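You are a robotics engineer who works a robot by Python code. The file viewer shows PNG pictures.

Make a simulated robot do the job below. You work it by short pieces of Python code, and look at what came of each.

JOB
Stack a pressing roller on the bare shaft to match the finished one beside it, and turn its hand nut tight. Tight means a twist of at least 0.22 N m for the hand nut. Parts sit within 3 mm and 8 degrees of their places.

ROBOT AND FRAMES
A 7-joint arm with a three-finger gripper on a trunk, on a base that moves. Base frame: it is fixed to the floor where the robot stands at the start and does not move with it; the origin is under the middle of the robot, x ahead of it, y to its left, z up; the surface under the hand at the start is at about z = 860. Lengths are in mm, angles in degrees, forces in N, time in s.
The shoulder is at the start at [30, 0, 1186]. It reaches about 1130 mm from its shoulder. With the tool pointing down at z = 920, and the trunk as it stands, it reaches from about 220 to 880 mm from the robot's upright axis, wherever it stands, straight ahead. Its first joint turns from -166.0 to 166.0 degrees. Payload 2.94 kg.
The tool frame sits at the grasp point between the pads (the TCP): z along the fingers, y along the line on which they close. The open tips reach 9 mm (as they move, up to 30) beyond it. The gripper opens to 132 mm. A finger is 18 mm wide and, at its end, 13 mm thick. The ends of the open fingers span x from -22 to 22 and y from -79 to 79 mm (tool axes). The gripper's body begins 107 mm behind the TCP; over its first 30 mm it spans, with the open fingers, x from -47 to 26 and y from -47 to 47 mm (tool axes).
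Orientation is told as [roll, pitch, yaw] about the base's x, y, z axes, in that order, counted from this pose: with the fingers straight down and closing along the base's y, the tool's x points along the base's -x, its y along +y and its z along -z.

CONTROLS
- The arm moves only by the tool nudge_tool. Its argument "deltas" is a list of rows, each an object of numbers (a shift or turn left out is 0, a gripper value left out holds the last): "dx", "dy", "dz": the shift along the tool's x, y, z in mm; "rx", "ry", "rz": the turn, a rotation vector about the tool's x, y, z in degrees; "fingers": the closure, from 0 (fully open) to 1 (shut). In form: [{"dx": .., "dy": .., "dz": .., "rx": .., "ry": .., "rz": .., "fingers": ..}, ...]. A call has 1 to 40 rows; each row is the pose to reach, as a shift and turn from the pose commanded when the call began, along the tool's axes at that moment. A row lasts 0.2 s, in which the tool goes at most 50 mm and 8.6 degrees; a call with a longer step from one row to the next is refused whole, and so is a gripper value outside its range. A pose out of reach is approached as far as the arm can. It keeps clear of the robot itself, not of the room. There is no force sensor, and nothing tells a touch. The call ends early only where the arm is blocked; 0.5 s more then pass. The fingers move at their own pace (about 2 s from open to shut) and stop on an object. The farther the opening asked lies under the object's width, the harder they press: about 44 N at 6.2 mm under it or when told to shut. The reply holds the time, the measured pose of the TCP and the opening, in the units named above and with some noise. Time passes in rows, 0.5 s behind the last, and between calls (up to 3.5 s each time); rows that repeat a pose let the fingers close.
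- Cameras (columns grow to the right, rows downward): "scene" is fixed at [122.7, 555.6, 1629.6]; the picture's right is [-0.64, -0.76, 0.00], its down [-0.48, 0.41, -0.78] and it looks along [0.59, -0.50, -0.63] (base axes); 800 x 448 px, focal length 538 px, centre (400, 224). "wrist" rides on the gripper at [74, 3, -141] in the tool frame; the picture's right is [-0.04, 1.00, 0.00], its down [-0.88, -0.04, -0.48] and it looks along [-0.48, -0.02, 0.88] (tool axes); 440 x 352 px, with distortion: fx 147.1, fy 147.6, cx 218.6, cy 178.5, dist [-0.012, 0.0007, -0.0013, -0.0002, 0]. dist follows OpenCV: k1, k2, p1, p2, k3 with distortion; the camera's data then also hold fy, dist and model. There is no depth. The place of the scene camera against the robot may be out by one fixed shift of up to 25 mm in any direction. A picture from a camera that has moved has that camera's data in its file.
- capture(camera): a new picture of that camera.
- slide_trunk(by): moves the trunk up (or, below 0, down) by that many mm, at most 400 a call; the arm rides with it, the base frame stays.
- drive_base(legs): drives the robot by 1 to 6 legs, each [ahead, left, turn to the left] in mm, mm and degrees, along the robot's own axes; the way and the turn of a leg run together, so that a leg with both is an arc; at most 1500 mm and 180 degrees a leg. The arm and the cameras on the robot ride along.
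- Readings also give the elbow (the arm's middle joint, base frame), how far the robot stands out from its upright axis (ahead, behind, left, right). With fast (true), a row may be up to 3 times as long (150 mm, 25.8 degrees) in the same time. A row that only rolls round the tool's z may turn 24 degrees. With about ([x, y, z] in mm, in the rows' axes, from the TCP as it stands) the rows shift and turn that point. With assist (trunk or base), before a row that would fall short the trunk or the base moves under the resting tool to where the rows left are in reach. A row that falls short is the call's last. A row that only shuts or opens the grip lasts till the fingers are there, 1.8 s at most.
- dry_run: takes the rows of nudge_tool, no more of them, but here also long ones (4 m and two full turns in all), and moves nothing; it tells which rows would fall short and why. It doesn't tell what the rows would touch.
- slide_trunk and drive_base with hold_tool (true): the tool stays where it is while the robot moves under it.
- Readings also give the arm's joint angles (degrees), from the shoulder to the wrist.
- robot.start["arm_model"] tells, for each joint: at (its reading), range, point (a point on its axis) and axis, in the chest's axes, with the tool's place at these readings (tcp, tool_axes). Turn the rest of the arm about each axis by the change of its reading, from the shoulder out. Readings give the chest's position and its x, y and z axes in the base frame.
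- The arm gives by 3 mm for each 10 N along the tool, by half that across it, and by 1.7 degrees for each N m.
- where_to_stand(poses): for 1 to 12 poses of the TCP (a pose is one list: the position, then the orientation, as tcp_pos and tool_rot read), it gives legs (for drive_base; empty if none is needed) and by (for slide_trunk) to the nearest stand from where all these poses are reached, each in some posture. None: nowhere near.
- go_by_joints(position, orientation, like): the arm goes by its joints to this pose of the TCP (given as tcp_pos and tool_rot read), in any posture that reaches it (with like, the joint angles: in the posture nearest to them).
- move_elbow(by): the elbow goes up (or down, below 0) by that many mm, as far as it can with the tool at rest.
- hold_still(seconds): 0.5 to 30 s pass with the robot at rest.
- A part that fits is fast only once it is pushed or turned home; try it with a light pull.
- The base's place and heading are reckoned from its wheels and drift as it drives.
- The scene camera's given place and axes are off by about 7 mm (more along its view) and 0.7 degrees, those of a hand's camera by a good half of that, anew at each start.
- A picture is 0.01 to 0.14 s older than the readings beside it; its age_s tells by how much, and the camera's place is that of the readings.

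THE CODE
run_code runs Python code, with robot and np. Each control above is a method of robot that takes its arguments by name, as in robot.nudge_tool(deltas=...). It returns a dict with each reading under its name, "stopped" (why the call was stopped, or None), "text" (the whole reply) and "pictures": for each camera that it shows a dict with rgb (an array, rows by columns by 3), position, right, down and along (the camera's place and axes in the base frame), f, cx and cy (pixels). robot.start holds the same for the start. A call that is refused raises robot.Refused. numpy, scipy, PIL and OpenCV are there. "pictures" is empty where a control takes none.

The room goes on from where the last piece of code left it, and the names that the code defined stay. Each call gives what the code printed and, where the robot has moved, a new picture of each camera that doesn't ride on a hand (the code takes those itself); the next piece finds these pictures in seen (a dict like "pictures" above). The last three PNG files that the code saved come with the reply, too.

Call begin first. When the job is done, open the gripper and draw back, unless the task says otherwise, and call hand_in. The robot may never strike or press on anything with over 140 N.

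Request:
begin()

```text
The code runs in /workdir/runs/start0.
time_s: 0.0
tcp_pos: [513.5, 1.0, 1338.3]
tool_rot: [-0.2, 0.1, 0.0]
finger_gap: 132.0
joint angles: [0.0, -3.2, 12.3, 88.7, 0.0, 82.1, 0.0]
elbow: [92.3, 0.0, 1623.8]
trunk travel left (down, up): [-250.0, 290.0]
robot x, y, heading: [0.8, 0.5, -0.1]
stands out: [561.0, 270.0, 276.0, 270.0]
chest position: [3.9, 0.7, 1186.0]
chest axes: [[1.0, 0.0, -0.0033], [0.0, 1.0, -0.0009], [0.0033, 0.0009, 1.0]]
at 0 s; pictures: scene
```

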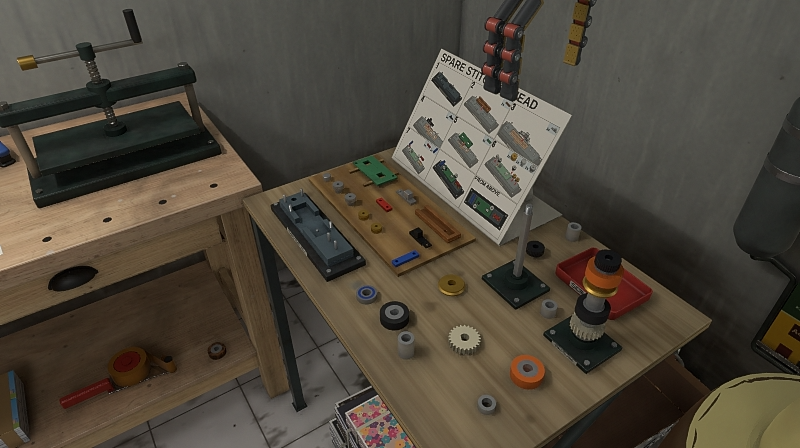

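```python
from PIL import Image
import cv2, json
print(robot.start.keys())
print(robot.start['arm_model'])
p=robot.start['pictures']['scene']
print({k:v for k,v in p.items() if k!='rgb'})
im=Image.fromarray(p['rgb']).crop((340,180,720,448)).resize((1520,1072),Image.LANCZOS); im.save('a.png')
r=robot.capture(camera='wrist')
w=r['pictures']['wrist']
print({k:v for k,v in w.items() if k!='rgb'})
Image.fromarray(w['rgb']).resize((1320,1056),Image.LANCZOS).save('b.png')
print(r['text'])
```

```text
dict_keys(['stopped', 'text', 'time_s', 'tcp_pos', 'tool_rot', 'finger_gap', 'joint angles', 'elbow', 'trunk travel left (down, up)', 'robot x, y, heading', 'stands out', 'chest position', 'chest axes', 'pictures', 'arm_model'])
{'at': [-0.03, -3.2, 12.27, 88.74, 0.0, 82.06, 0.03], 'range': [[-164.0, 164.0], [-84.0, 118.0], [-26.0, 95.0], [2.0, 147.0], [-164.0, 164.0], [-115.0, 115.0], [-172.0, 172.0]], 'point': [[26.7, -1.0, -176.8], [26.1, -1.1, 1.2], [12.8, -1.3, 224.4], [88.4, -1.5, 438.9], [224.9, -1.4, 462.6], [503.1, -1.2, 425.4], [503.5, -1.2, 355.4]], 'axis': [[0.0033, 0.0009, -1.0], [-0.0006, 1.0, 0.0009], [-0.0006, 1.0, 0.0009], [-0.0006, 1.0, 0.0009], [0.9912, 0.0007, -0.1326], [-0.0006, 1.0, 0.001], [0.0056, 0.001, -1.0]], 'slides': [False, False, False, False, False, False, False], 'tcp': [504.6, -1.0, 157.4], 'tool_axes': [[-1.0, -0.0001, -0.0056], [-0.0001, 1.0, 0.001], [0.0056, 0.001, -1.0]]}
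{'position': array([ 122.7,  555.6, 1629.6]), 'right': array([-0.6443, -0.7648,  0.    ]), 'down': array([-0.4833,  0.4071, -0.775 ]), 'along': array([ 0.5927, -0.4993, -0.632 ]), 'f': 537.6, 'cx': 400.0, 'cy': 224.0, 'age_s': 0.03}
{'position': array([ 440.8,    4.2, 1480.7]), 'right': array([ 0.0431,  0.9991, -0.0035]), 'down': array([ 0.8802, -0.0363,  0.4733]), 'along': array([ 0.4727, -0.0235, -0.881 ]), 'f': 147.1, 'cx': 218.6, 'cy': 178.5, 'fy': 147.6, 'dist': array([-0.012 ,  0.0007, -0.0013, -0.0002,  0.    ]), 'model': 'radial', 'age_s': 0.04}
taken
at 0 s; pictures: a.png, b.png
```

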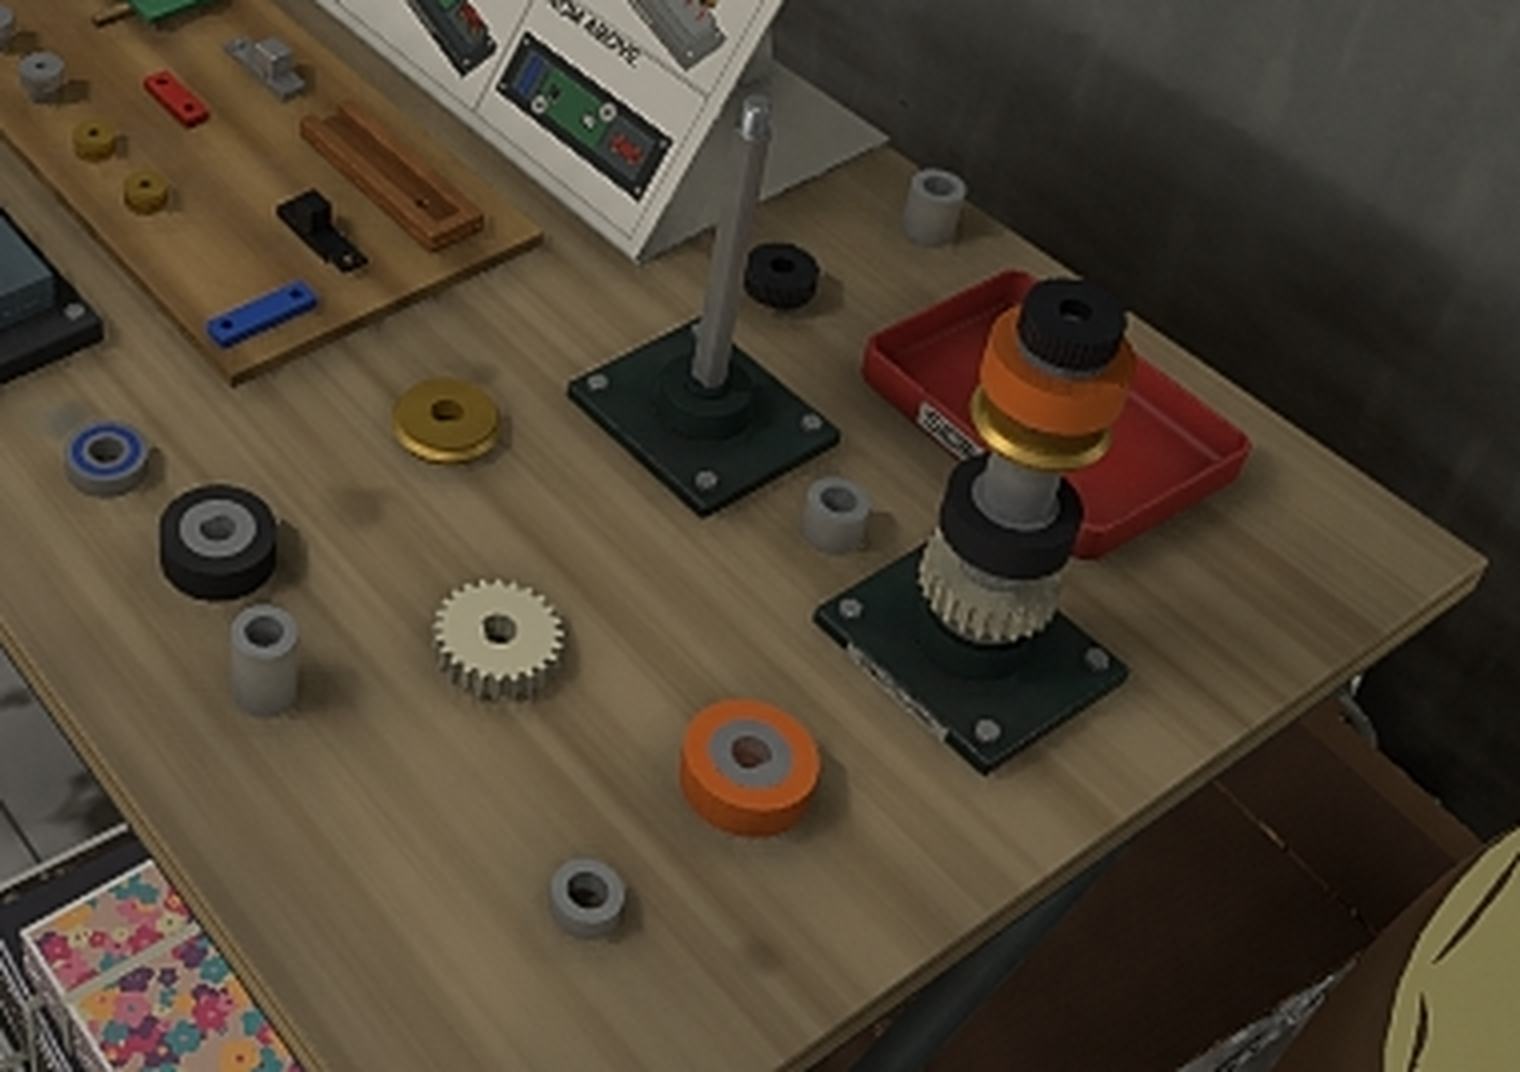

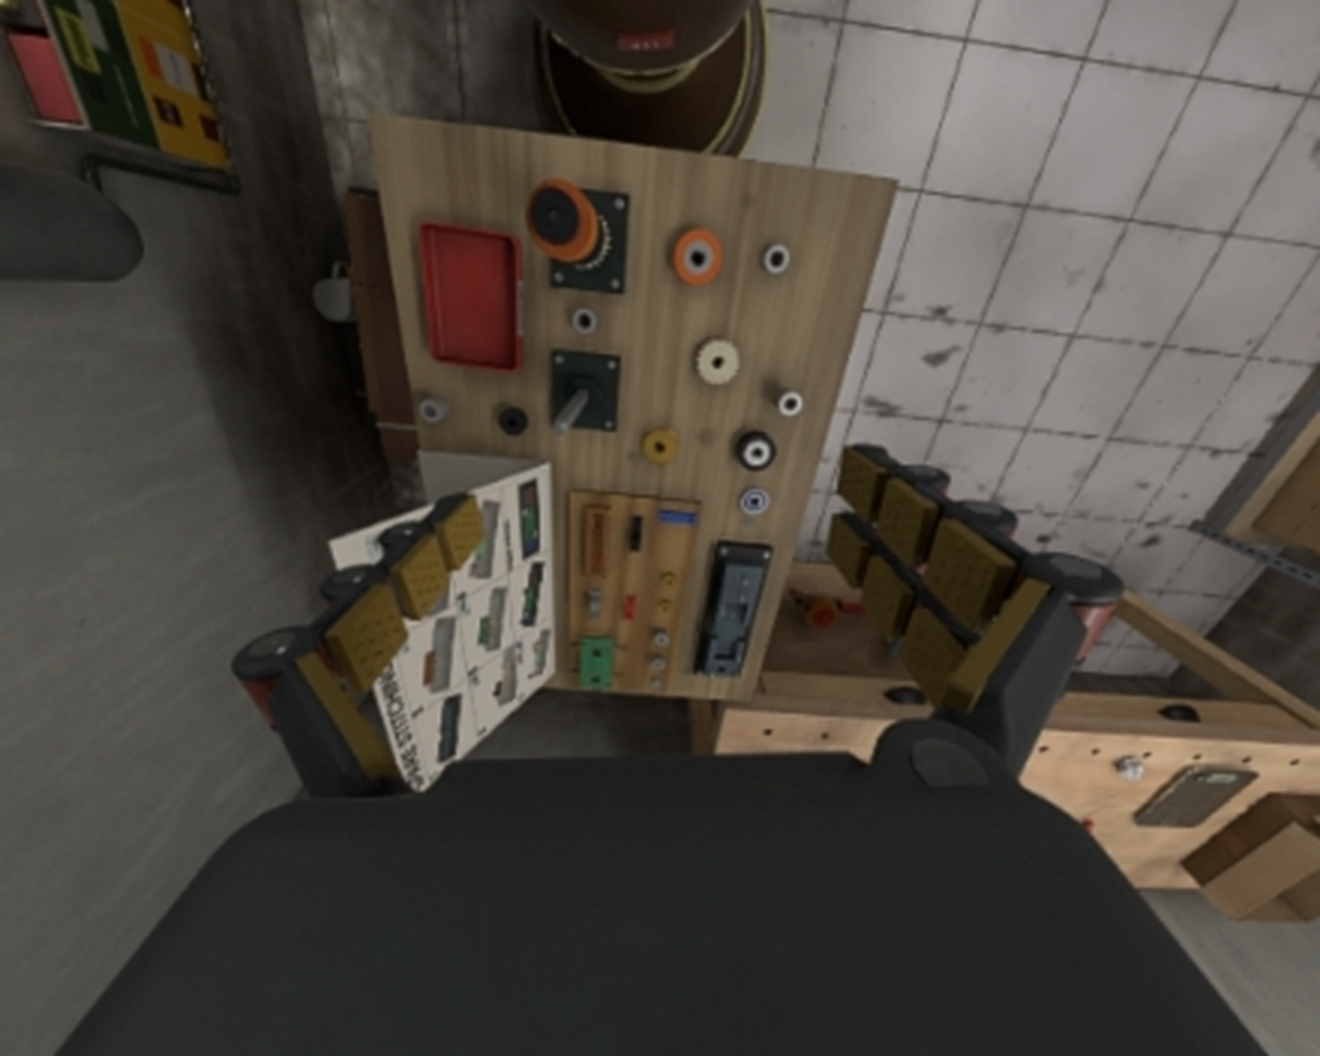

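```python
from scipy.spatial.transform import Rotation as Rot
np.set_printoptions(precision=1,suppress=True,linewidth=150)
R0=np.diag([-1.,1.,-1.])
def rpy2R(rpy): return Rot.from_euler('xyz',rpy,degrees=True).as_matrix()@R0
def R2rpy(R): return Rot.from_matrix(R@R0.T).as_euler('xyz',degrees=True)
def ray(c,u,v):
    if 'dist' in c:
        K=np.array([[c['f'],0,c['cx']],[0,c['fy'],c['cy']],[0,0,1]])
        x,y=cv2.undistortPoints(np.array([[[u,v]]],float),K,np.array(c['dist'],float))[0,0]
    else: x,y=(u-c['cx'])/c['f'],(v-c['cy'])/c['f']
    d=c['along']+x*c['right']+y*c['down']
    return np.array(c['position'],float),d/np.linalg.norm(d)
def onz(c,u,v,z):
    o,d=ray(c,u,v); return o+d*(z-o[2])/d[2]
def proj(c,P):
    P=np.atleast_2d(np.array(P,float))-c['position']
    X=np.stack([P@c['right'],P@c['down'],P@c['along']],1)
    x=X[:,0]/X[:,2]; y=X[:,1]/X[:,2]
    if 'dist' in c:
        k1,k2,p1,p2,k3=c['dist']; r2=x*x+y*y; s=1+k1*r2+k2*r2**2+k3*r2**3
        x,y=x*s+2*p1*x*y+p2*(r2+2*x*x), y*s+p1*(r2+2*y*y)+2*p2*x*y
        return np.stack([c['f']*x+c['cx'],c['fy']*y+c['cy']],1)
    return np.stack([c['f']*x+c['cx'],c['f']*y+c['cy']],1)
def tri(rays):
    A=np.zeros((3,3));b=np.zeros(3)
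    for o,d in rays:
        M=np.eye(3)-np.outer(d,d);A+=M;b+=M@o
    P=np.linalg.solve(A,b)
    return P,[float(np.linalg.norm(np.cross(P-o,d))) for o,d in rays]
S0=p;W0=w
pts={'gear':((499,628),(717,362)),'orange':((749,752),(698,258)),'short':((587,890),(776,258)),'long':((264,630),(791,403)),'black':((217,527),(756,452)),'bear':((104,449),(754,501)),'brass':((446,410),(660,447)),'mid':((836,494),(584,320)),'far':((938,186),(430,410)),'nut':((782,264),(512,421)),'shaft':((757,103),(561,428)),'fnut':((1075,310),(553,215))}
for k,(s,ww) in pts.items():
    a=ray(S0,340+s[0]/4-.5,180+s[1]/4-.5); b=ray(W0,ww[0]/3-.5,ww[1]/3-.5)
    print(k,*tri([a,b]))
```

```text
gear [515.2  75.9 876.4] [0.6982463881085481, 0.6982463881085219]
orange [400.  50. 886.] [1.0446660466146813, 1.0446660466146571]
short [403.2 142.  874.6] [0.7959195579520679, 0.7959195579519242]
long [565.7 169.  901.1] [1.02924630079157, 1.0292463007914758]
black [637.7 133.9 877.5] [2.6411551136547176, 2.641155113654982]
bear [718.1 138.1 866.7] [3.276820989446303, 3.2768209894464375]
brass [625.1  -0.9 876. ] [2.419916303500253, 2.4199163035003015]
mid [459.7 -85.4 895.7] [1.3983429178859021, 1.3983429178859592]
far [ 554.4 -292.1  909.1] [2.867953835992311, 2.867953835992498]
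nut [ 576.6 -194.9  894. ] [3.105249746566482, 3.1052497465664306]
shaft [ 544.1  -91.5 1068. ] [1.2929162869708266, 1.292916286970579]
fnut [ 380.   -74.2 1073.4] [1.0937982619410633, 1.0937982619410729]
at 0 s; pictures: none, as the robot has not moved
```

```python
from scipy.spatial.transform import Slerp
ST={'P':np.array(r['tcp_pos'],float) if 'tcp_pos' in r else np.array(robot.start['tcp_pos'],float),'R':rpy2R(robot.start['tool_rot']),'last':robot.start}
print(r.keys())
def rows_to(P,R,P0=None,Rs=None,step=30,ang=6,fingers=None,minrows=1):
    P0=ST['P'] if P0 is None else P0; Rs=ST['R'] if Rs is None else Rs
    d=Rs.T@(np.array(P,float)-P0); rv=Rot.from_matrix(Rs.T@R).as_rotvec(degrees=True)
    n=int(max(minrows,np.ceil(np.linalg.norm(d)/step),np.ceil(np.linalg.norm(rv)/ang)))
    rows=[]
    for i in range(1,n+1):
        t=i/n
        row=dict(zip(['dx','dy','dz','rx','ry','rz'],[float(x) for x in np.r_[d*t,rv*t]]))
        if fingers is not None: row['fingers']=float(fingers)
        rows.append(row)
    return rows
def status(r):
    print('t',r['time_s'],'tcp',r['tcp_pos'],'rot',r['tool_rot'],'gap',r['finger_gap'],'J',r['joint angles'],'stop',r['stopped'])
def sync(r=None):
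    r=r or ST['last']
    ST['P']=np.array(r['tcp_pos'],float);ST['R']=rpy2R(r['tool_rot'])
def goto(P,R=None,step=30,ang=6,fingers=None,quiet=False,hold=0,**kw):
    R=ST['R'] if R is None else R
    P=np.array(P,float)
    rows=rows_to(P,R,step=step,ang=ang,fingers=fingers)
    if len(rows)+hold>40:
        Rm=ST['R']@Rot.from_rotvec(Rot.from_matrix(ST['R'].T@R).as_rotvec()/2).as_matrix()
        r=goto((ST['P']+P)/2,Rm,step,ang,fingers,True,0,**kw)
        if r['stopped']: return r
        return goto(P,R,step,ang,fingers,quiet,hold,**kw)
    rows+= [rows[-1]]*hold
    r=robot.nudge_tool(deltas=rows,**kw)
    ST['last']=r
    if r['stopped']:
        print('STOPPED',r['text']); sync(r)
    else:
        ST['P']=P;ST['R']=R
    if not quiet: status(r)
    return r
def dry(P,R):
    print(robot.dry_run(deltas=rows_to(P,R,step=60,ang=10))['text'])
def Rz(a): return Rot.from_euler('z',a,degrees=True).as_matrix()
def Ry(a): return Rot.from_euler('y',a,degrees=True).as_matrix()
def Rx(a): return Rot.from_euler('x',a,degrees=True).as_matrix()
def Rtool(yaw,tilt=0):
    # tilt>0: fingers swing toward the heading 'yaw', camera underneath
    return Rz(yaw)@Ry(-tilt)@R0
print(Rtool(-90,61.5).round(2))
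dry([380,20,1150],Rtool(-90,61.5))
dry([380,0,1000],Rtool(-90,61.5))
```

```text
dict_keys(['stopped', 'text', 'taken', 'pictures'])
[[-0.   1.   0. ]
 [ 0.5  0.  -0.9]
 [-0.9  0.  -0.5]]
every row is in reach
every row is in reach
at 0 s; pictures: scene
```

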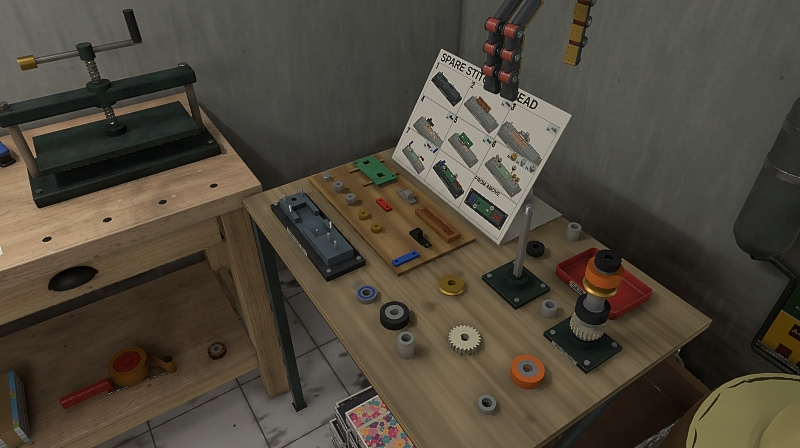

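```python
def cap(cam='wrist',n=1):
    cs=[robot.capture(camera=cam)['pictures'][cam] for i in range(n)]
    c=dict(cs[0]); c['rgb']=np.mean([x['rgb'].astype(float) for x in cs],0)
    for k in ['position','right','down','along']: c[k]=np.mean([x[k] for x in cs],0)
    return c
def show(c,name,box=None,s=3,gain=1.0,flip=False):
    im=Image.fromarray(np.clip(c['rgb']*gain,0,255).astype(np.uint8))
    if box: im=im.crop(box)
    im=im.resize((int(im.width*s),int(im.height*s)),Image.BICUBIC)
    if flip: im=im.rotate(180)
    im.save(name); return im
Sref=cap('scene',8)
show(Sref,'a.png',(500,190,660,390),6,1.4)
goto([450,20,1250],Rtool(-45,20))
goto([380,20,1150],Rtool(-90,61.5))
goto([380,10,1020])
c=cap('wrist',4);V1=c
show(c,'b.png',gain=1.3,flip=True)
```

```text
t 3.0 tcp [449.1, 19.3, 1250.2] rot [0.2, -20.1, -45.1] gap 132.0 J [-13.2, -21.3, 21.5, 111.5, -19.7, 58.8, 67.2] stop None
t 5.7 tcp [378.9, 21.0, 1151.4] rot [-0.1, -61.4, -90.0] gap 132.0 J [-36.2, -5.3, 37.3, 108.8, -45.1, 87.4, 149.5] stop None
t 7.7 tcp [381.5, 10.2, 1019.5] rot [-0.3, -61.3, -89.8] gap 132.0 J [-34.9, 5.4, 46.5, 104.8, -47.8, 75.8, 160.5] stop None
at 8 s; pictures: scene, a.png, b.png
```

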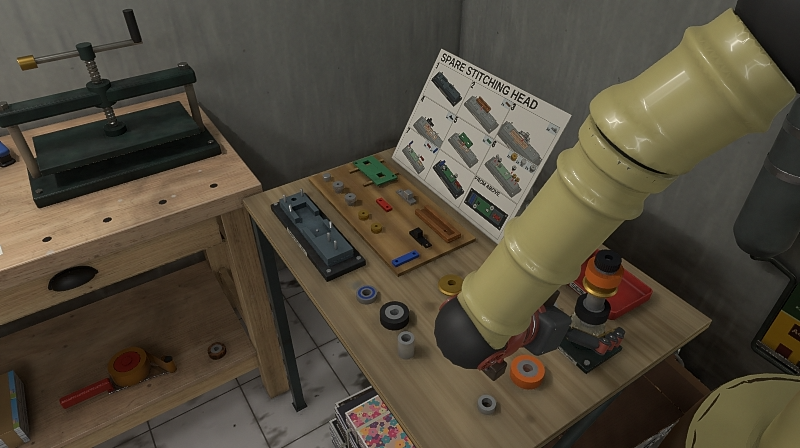

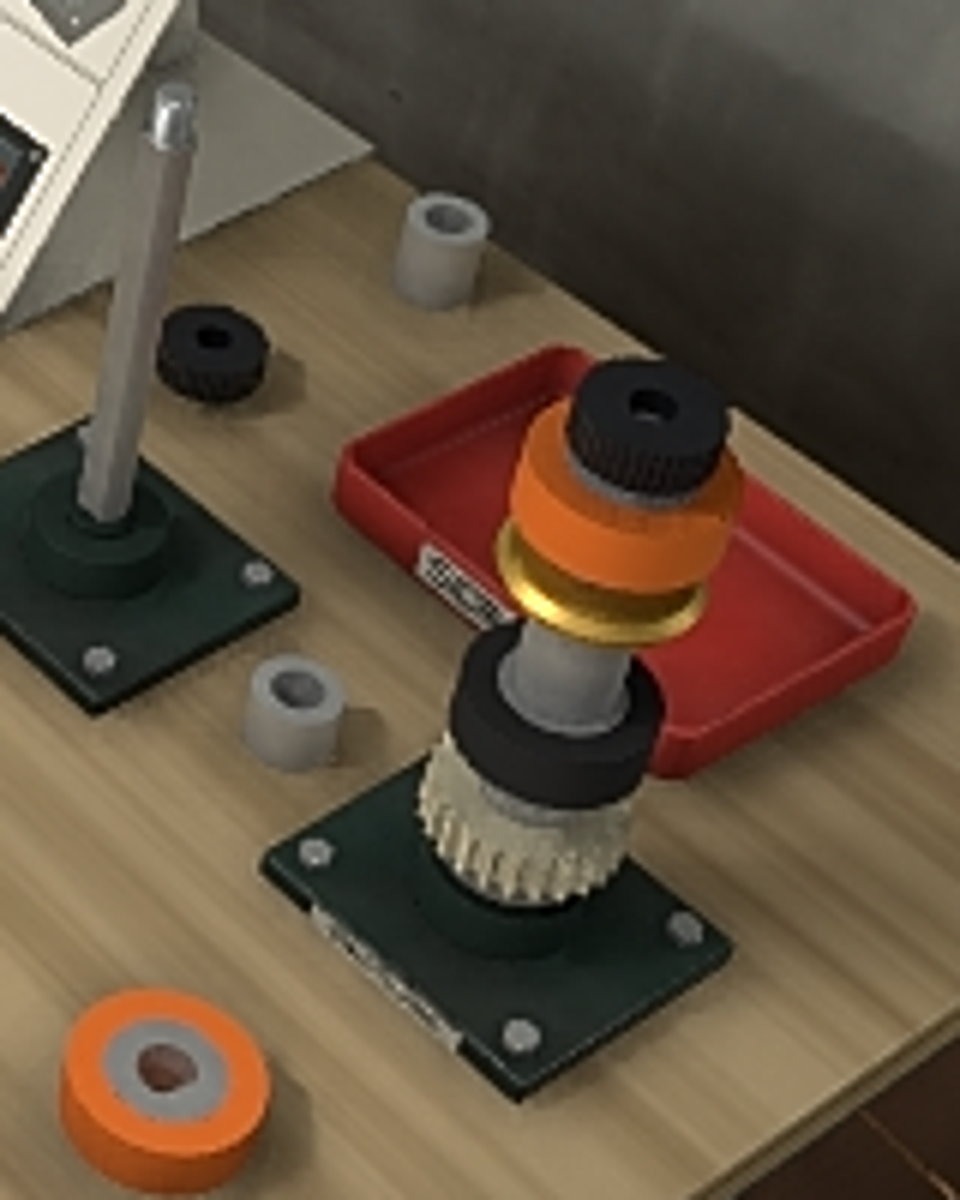

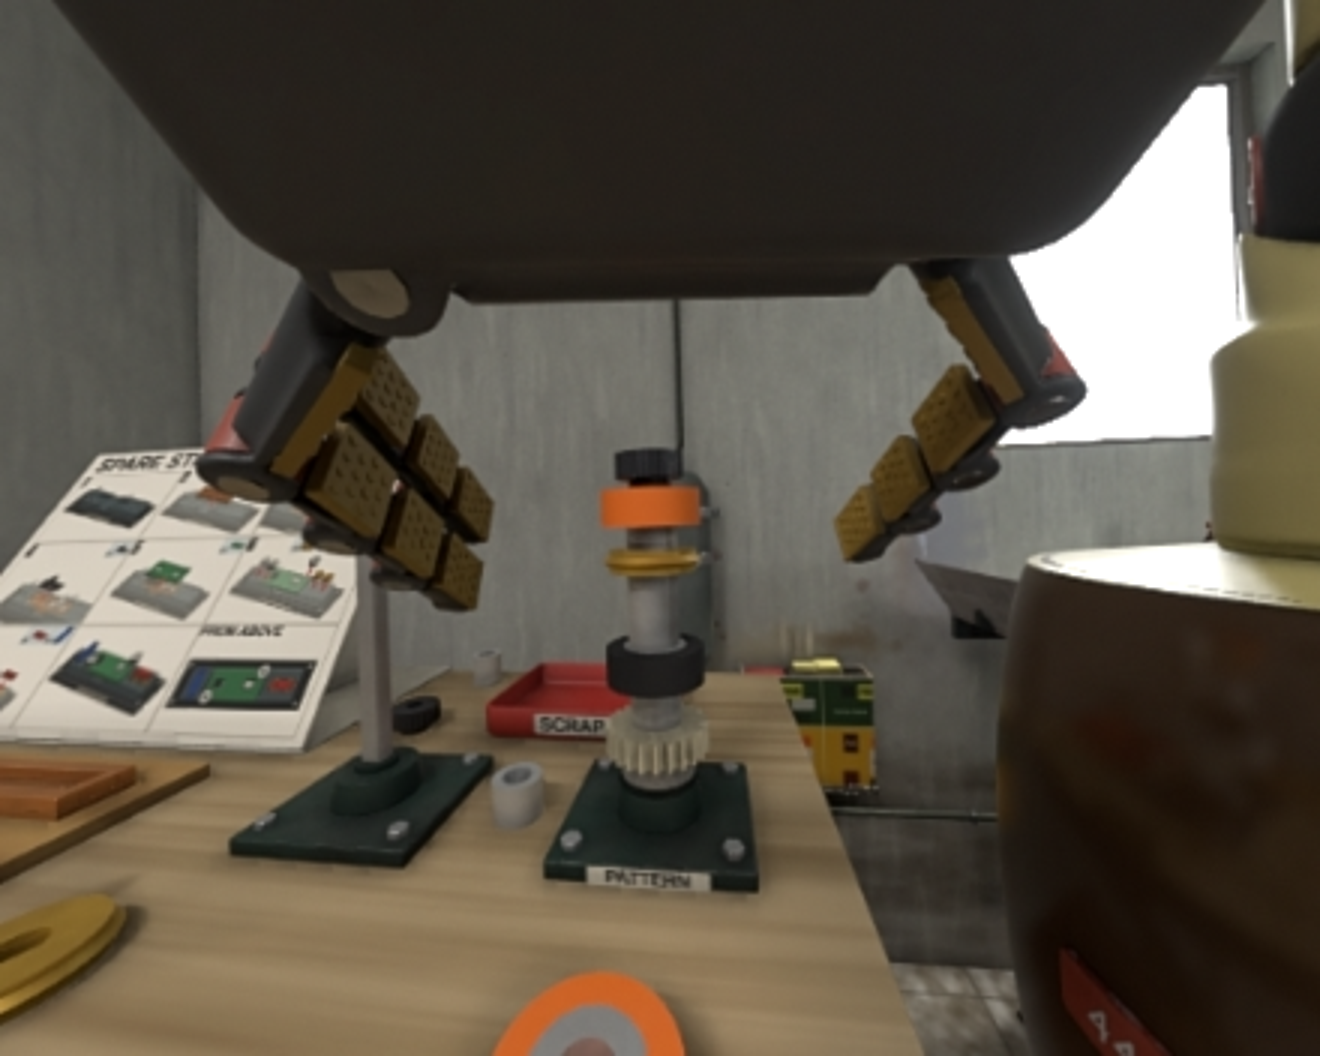

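```python
goto([383,-65,1030])
V2=cap('wrist',6)
goto([383,-65,955])
V3=cap('wrist',6)
print(V2['position'],V3['position'])
show(V2,'a.png',(150,60,290,260),6,1.4,True)
show(V3,'b.png',(150,90,290,290),6,1.4,True)
show(V3,'c.png',None,3,1.4,True)
```

```text
t 9.4 tcp [382.9, -65.4, 1029.9] rot [-0.3, -61.3, -89.8] gap 132.0 J [-25.7, 0.1, 47.9, 110.1, -56.1, 72.2, 159.3] stop None
t 10.4 tcp [381.6, -64.1, 954.2] rot [-0.3, -61.3, -89.8] gap 132.0 J [-25.9, 8.0, 53.6, 104.5, -58.3, 68.0, 166.7] stop None
[ 386.    92.7 1034.6] [384.1  95.3 957.7]
at 10 s; pictures: scene, a.png, b.png, c.png
```

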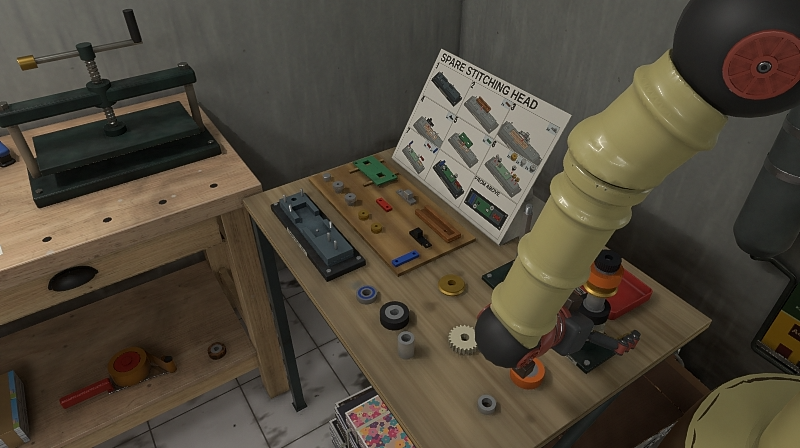

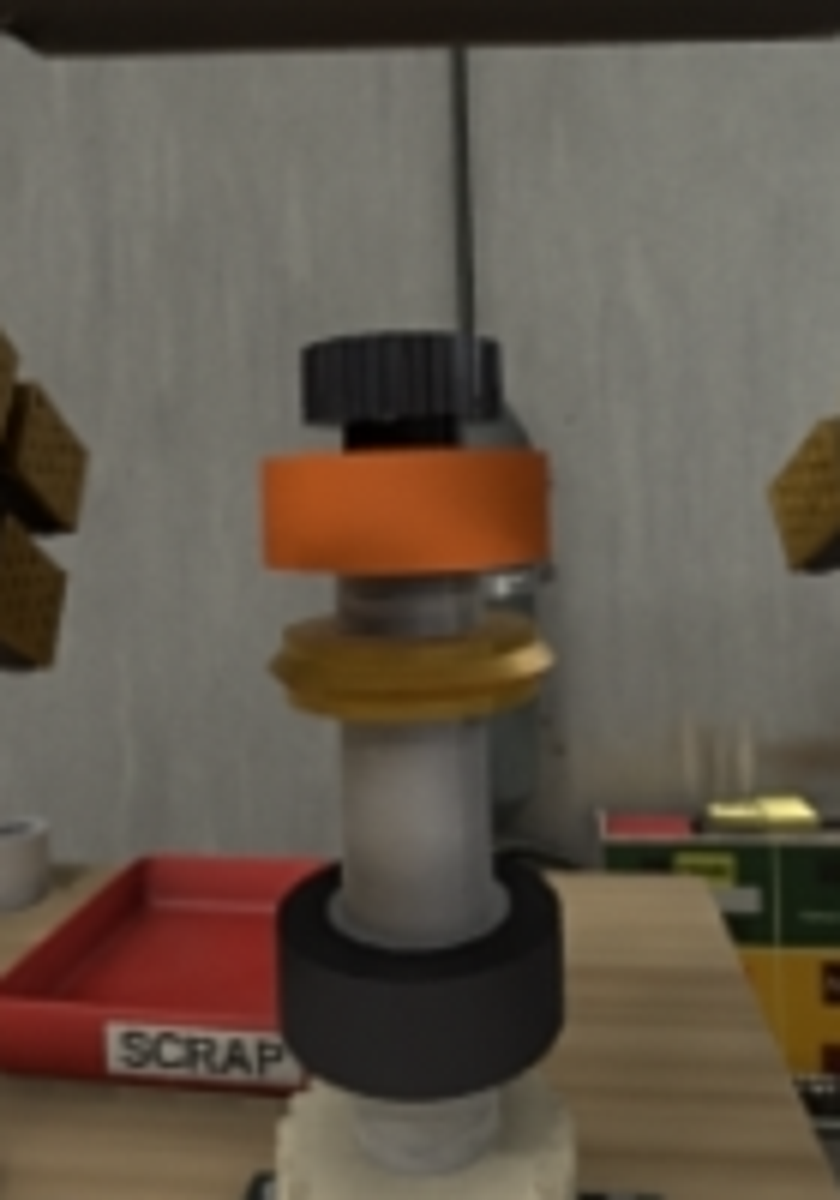

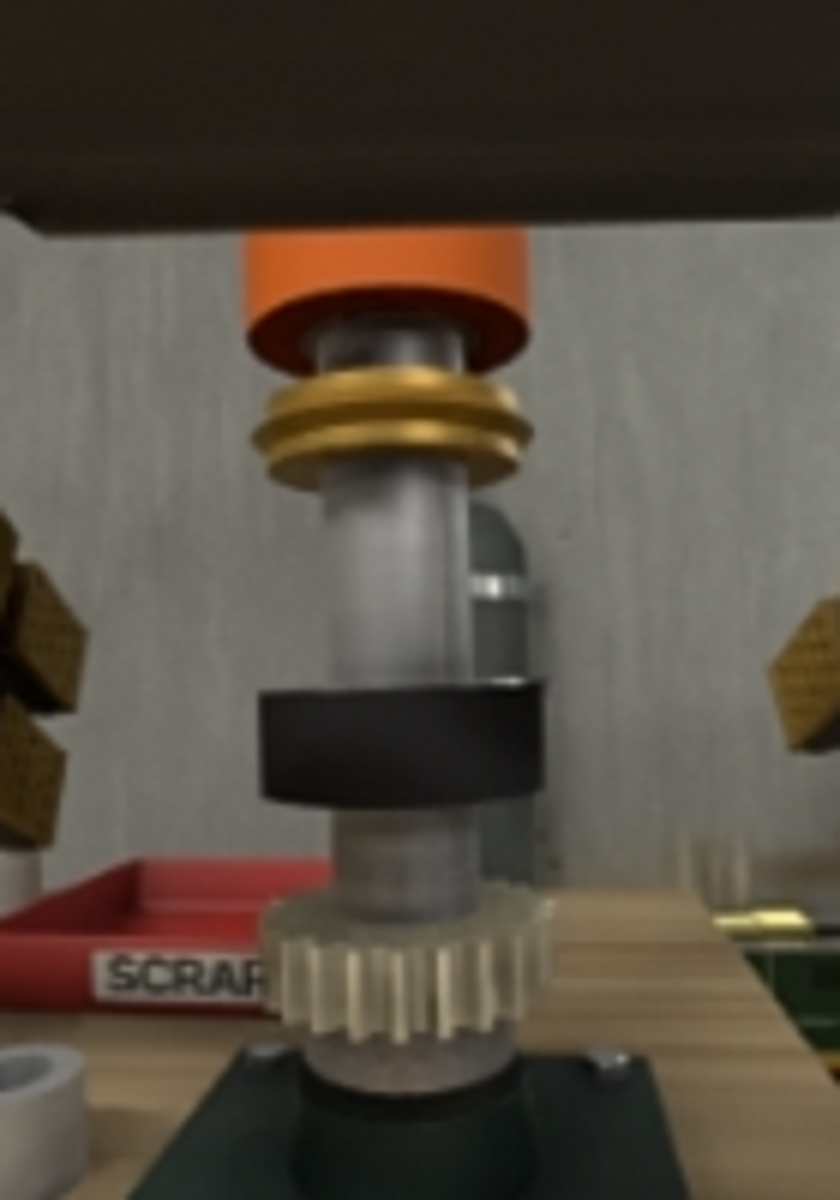

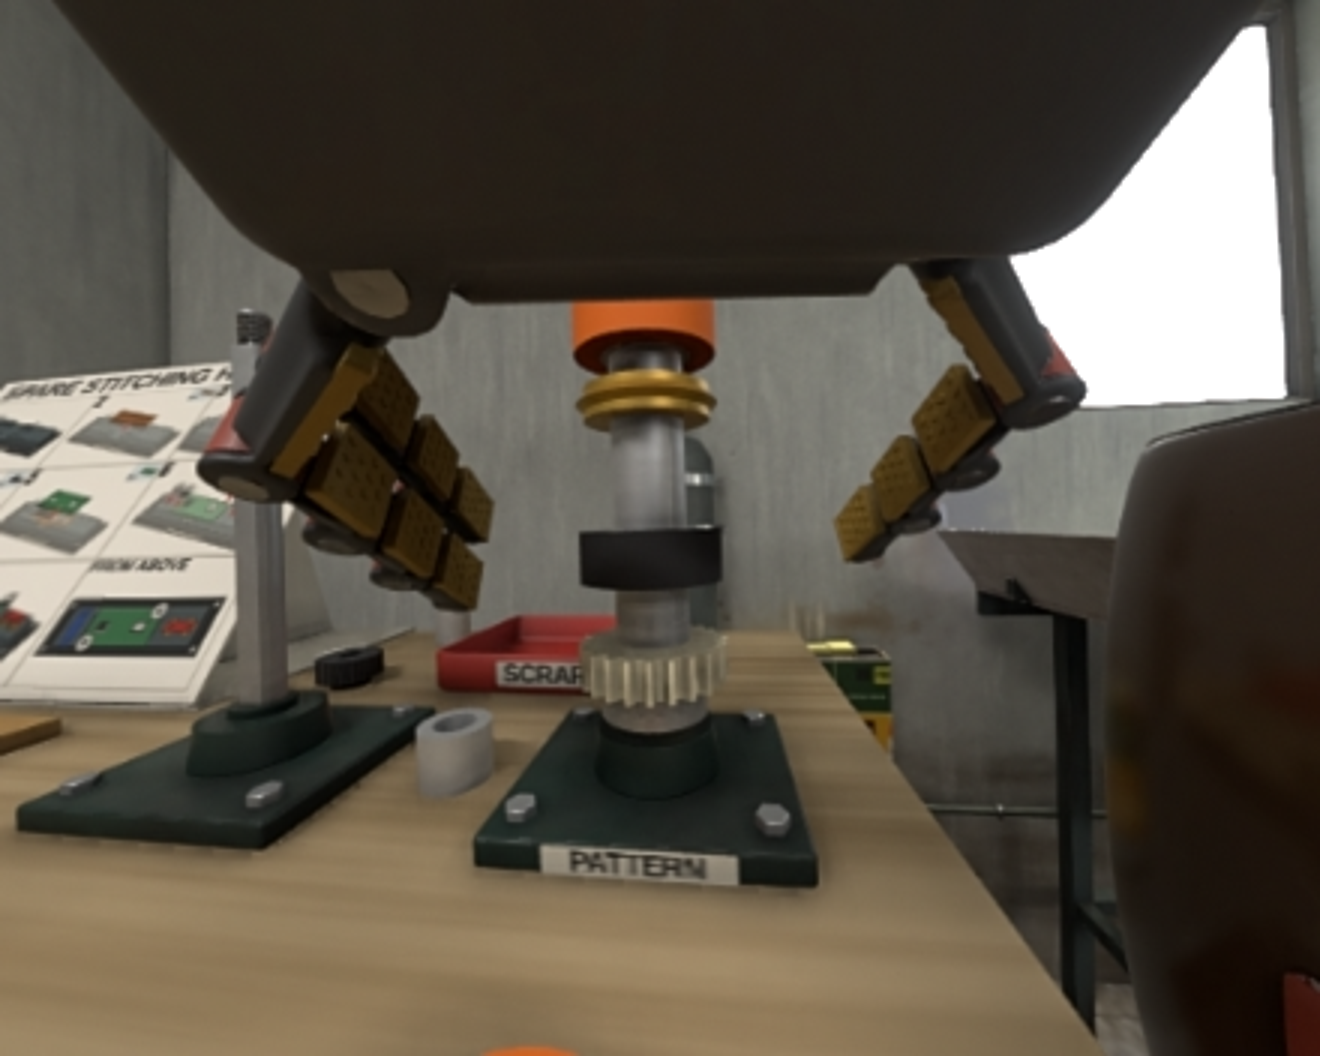

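```python
def pose_avg(n=1):
    r=robot.hold_still(seconds=0.5); ST['last']=r; return r
print(onz(S0,499,245,860),tri([ray(S0,571,113),ray(W0,330/3,540/3)]))
goto([383,10,1030])
goto([535,10,1040])
goto([535,-50,1050])
V4=cap('wrist',6)
goto([535,-50,975])
V5=cap('wrist',6)
show(V4,'a.png',(150,60,290,260),6,1.4,True)
show(V5,'b.png',None,3,1.4,True)
```

```text
[ 651.6 -169.8  860. ] (array([ 613.1, -282.3, 1152.1]), [3.2999918518988496, 3.2999918518988496])
t 11.7 tcp [382.6, 10.6, 1032.9] rot [-0.1, -61.3, -89.7] gap 132.0 J [-34.7, 3.5, 46.8, 104.7, -47.8, 76.8, 159.1] stop None
t 13.9 tcp [535.5, 10.2, 1042.7] rot [-0.2, -61.4, -89.8] gap 132.0 J [-25.9, 17.4, 40.3, 86.0, -53.1, 80.6, 147.4] stop None
t 15.0 tcp [536.1, -49.2, 1050.6] rot [-0.2, -61.3, -89.8] gap 132.0 J [-20.1, 13.6, 41.5, 89.5, -57.5, 77.2, 146.3] stop None
t 16.1 tcp [535.6, -48.6, 975.5] rot [-0.2, -61.4, -89.8] gap 132.0 J [-20.2, 21.2, 44.6, 86.0, -59.1, 73.5, 152.7] stop None
at 16 s; pictures: scene, a.png, b.png
```

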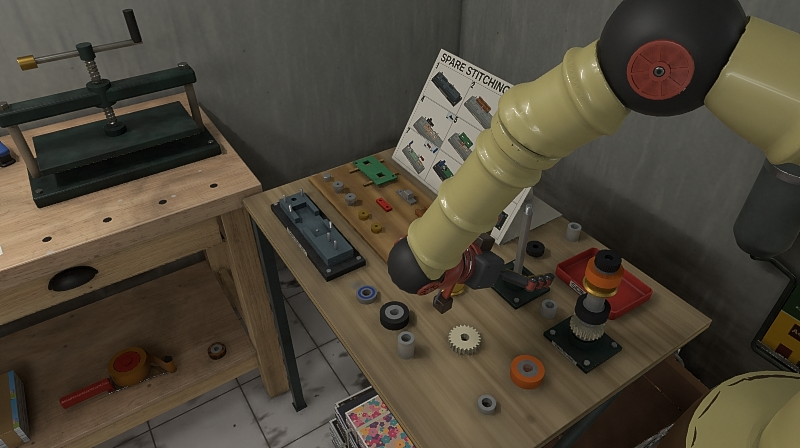

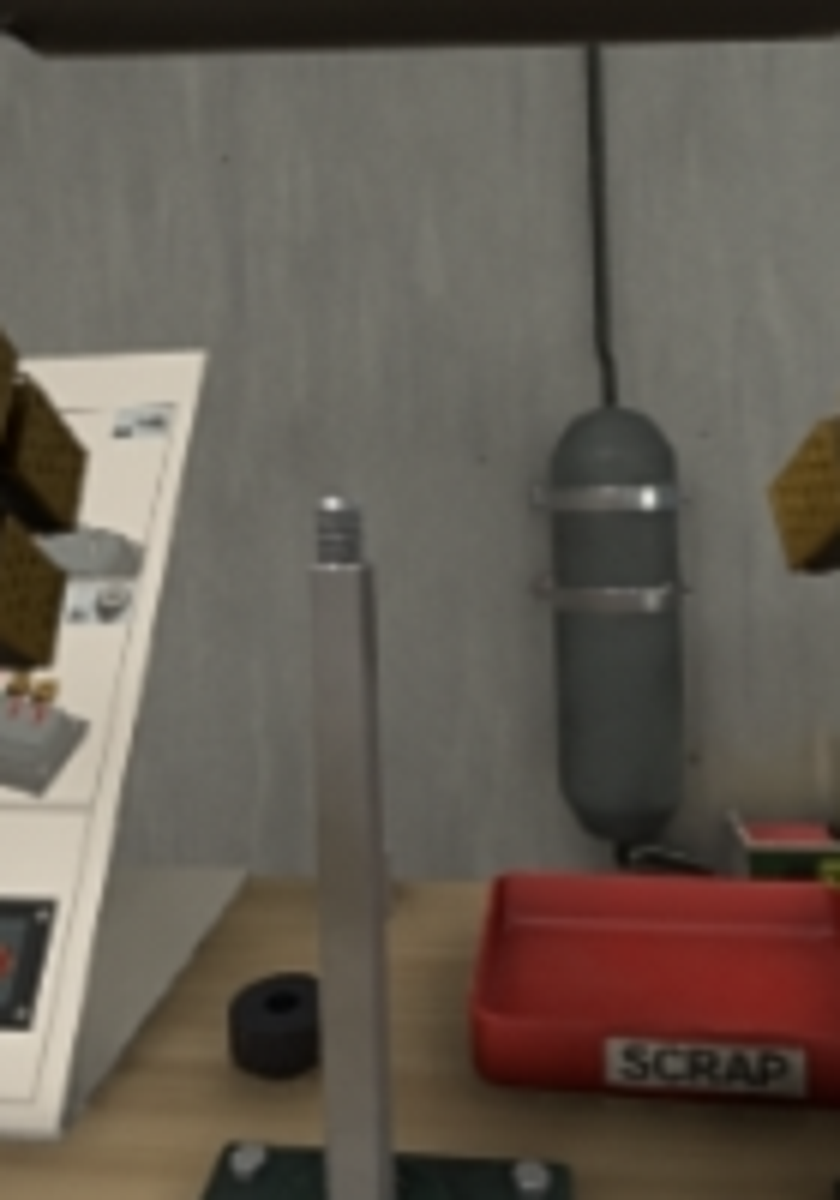

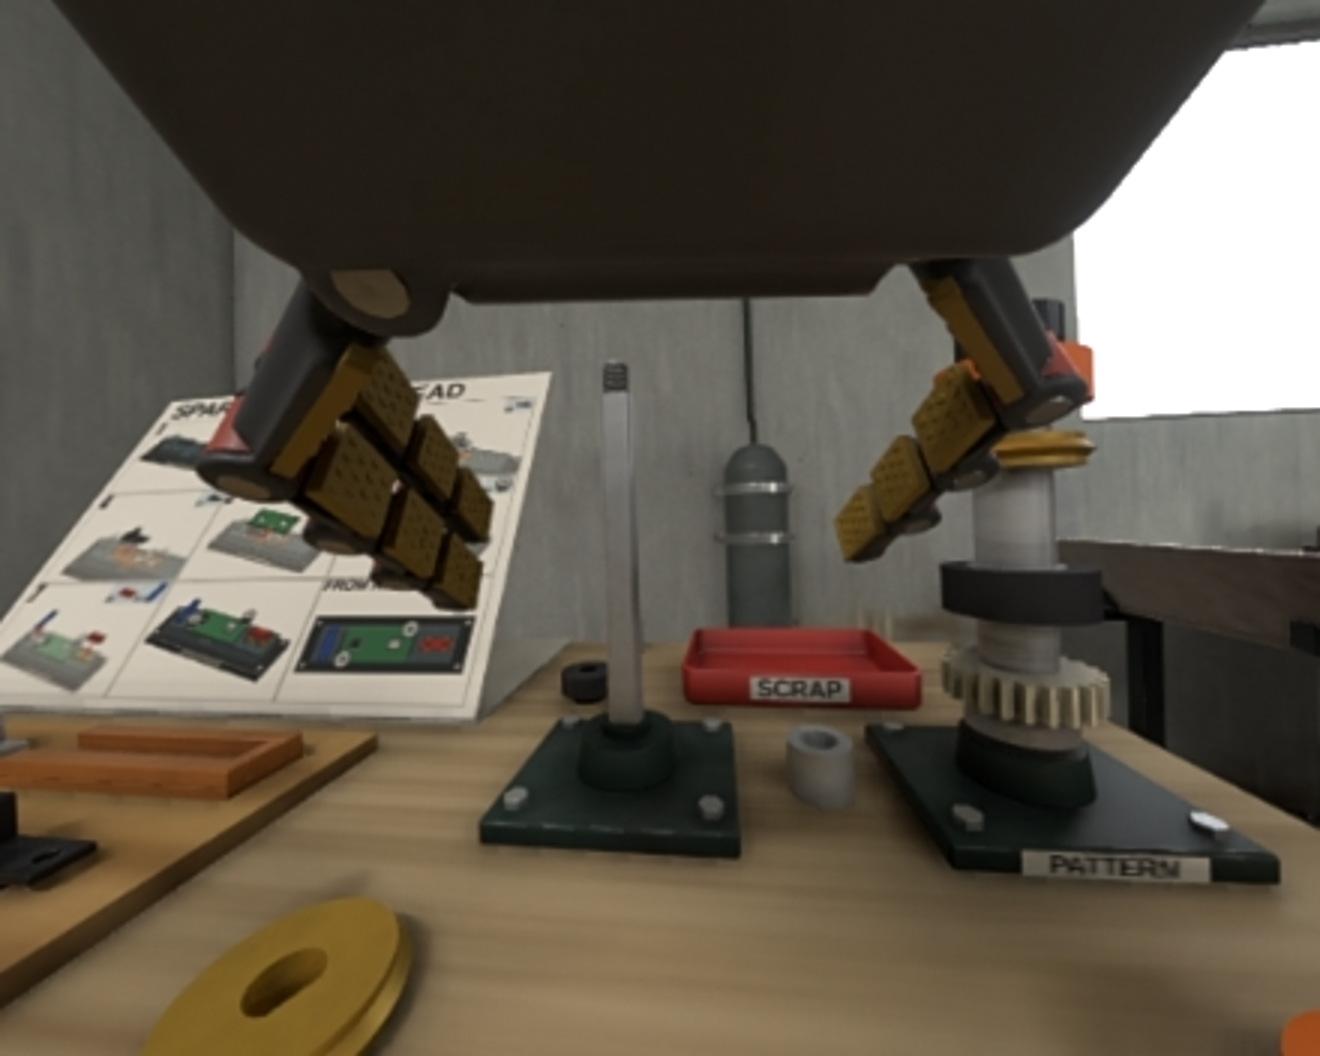

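```python
goto([535,20,1050])
goto([520,60,1130])
goto([520,80,1130],Rtool(0,0))
VV={}
VV['t1']=cap('wrist',4)
goto([480,90,960])
VV['t2']=cap('wrist',4)
goto([600,110,960])
VV['t3']=cap('wrist',4)
goto([700,90,960])
VV['t4']=cap('wrist',4)
show(VV['t2'],'a.png',(40,0,400,260),4,1.3)
show(VV['t3'],'b.png',(40,0,400,260),4,1.3)
show(VV['t4'],'c.png',(40,0,400,260),4,1.3)
```

```text
t 17.4 tcp [534.3, 19.6, 1051.8] rot [-0.2, -61.3, -89.7] gap 132.0 J [-26.8, 17.3, 40.2, 85.6, -52.3, 81.3, 147.2] stop None
t 18.6 tcp [518.9, 58.1, 1131.7] rot [-0.1, -61.3, -89.8] gap 132.0 J [-31.0, 12.2, 36.4, 86.2, -48.7, 88.7, 142.6] stop None
t 23.4 tcp [519.2, 80.6, 1130.4] rot [0.0, -0.1, 0.0] gap 132.0 J [-9.1, -1.0, 25.5, 100.1, 0.1, 55.2, 9.1] stop None
t 25.1 tcp [481.0, 89.9, 960.4] rot [-0.1, 0.0, 0.0] gap 132.0 J [-11.1, 4.1, 36.8, 106.0, 0.1, 32.8, 11.1] stop None
t 27.2 tcp [600.0, 112.8, 961.3] rot [0.0, -0.1, 0.0] gap 132.0 J [-11.0, 18.6, 31.5, 88.3, 0.2, 41.2, 11.0] stop None
t 28.6 tcp [698.8, 90.3, 963.0] rot [0.0, 0.0, 0.0] gap 132.0 J [-7.6, 31.1, 25.7, 73.2, 0.2, 49.7, 7.5] stop None
at 29 s; pictures: scene, a.png, b.png, c.png
```

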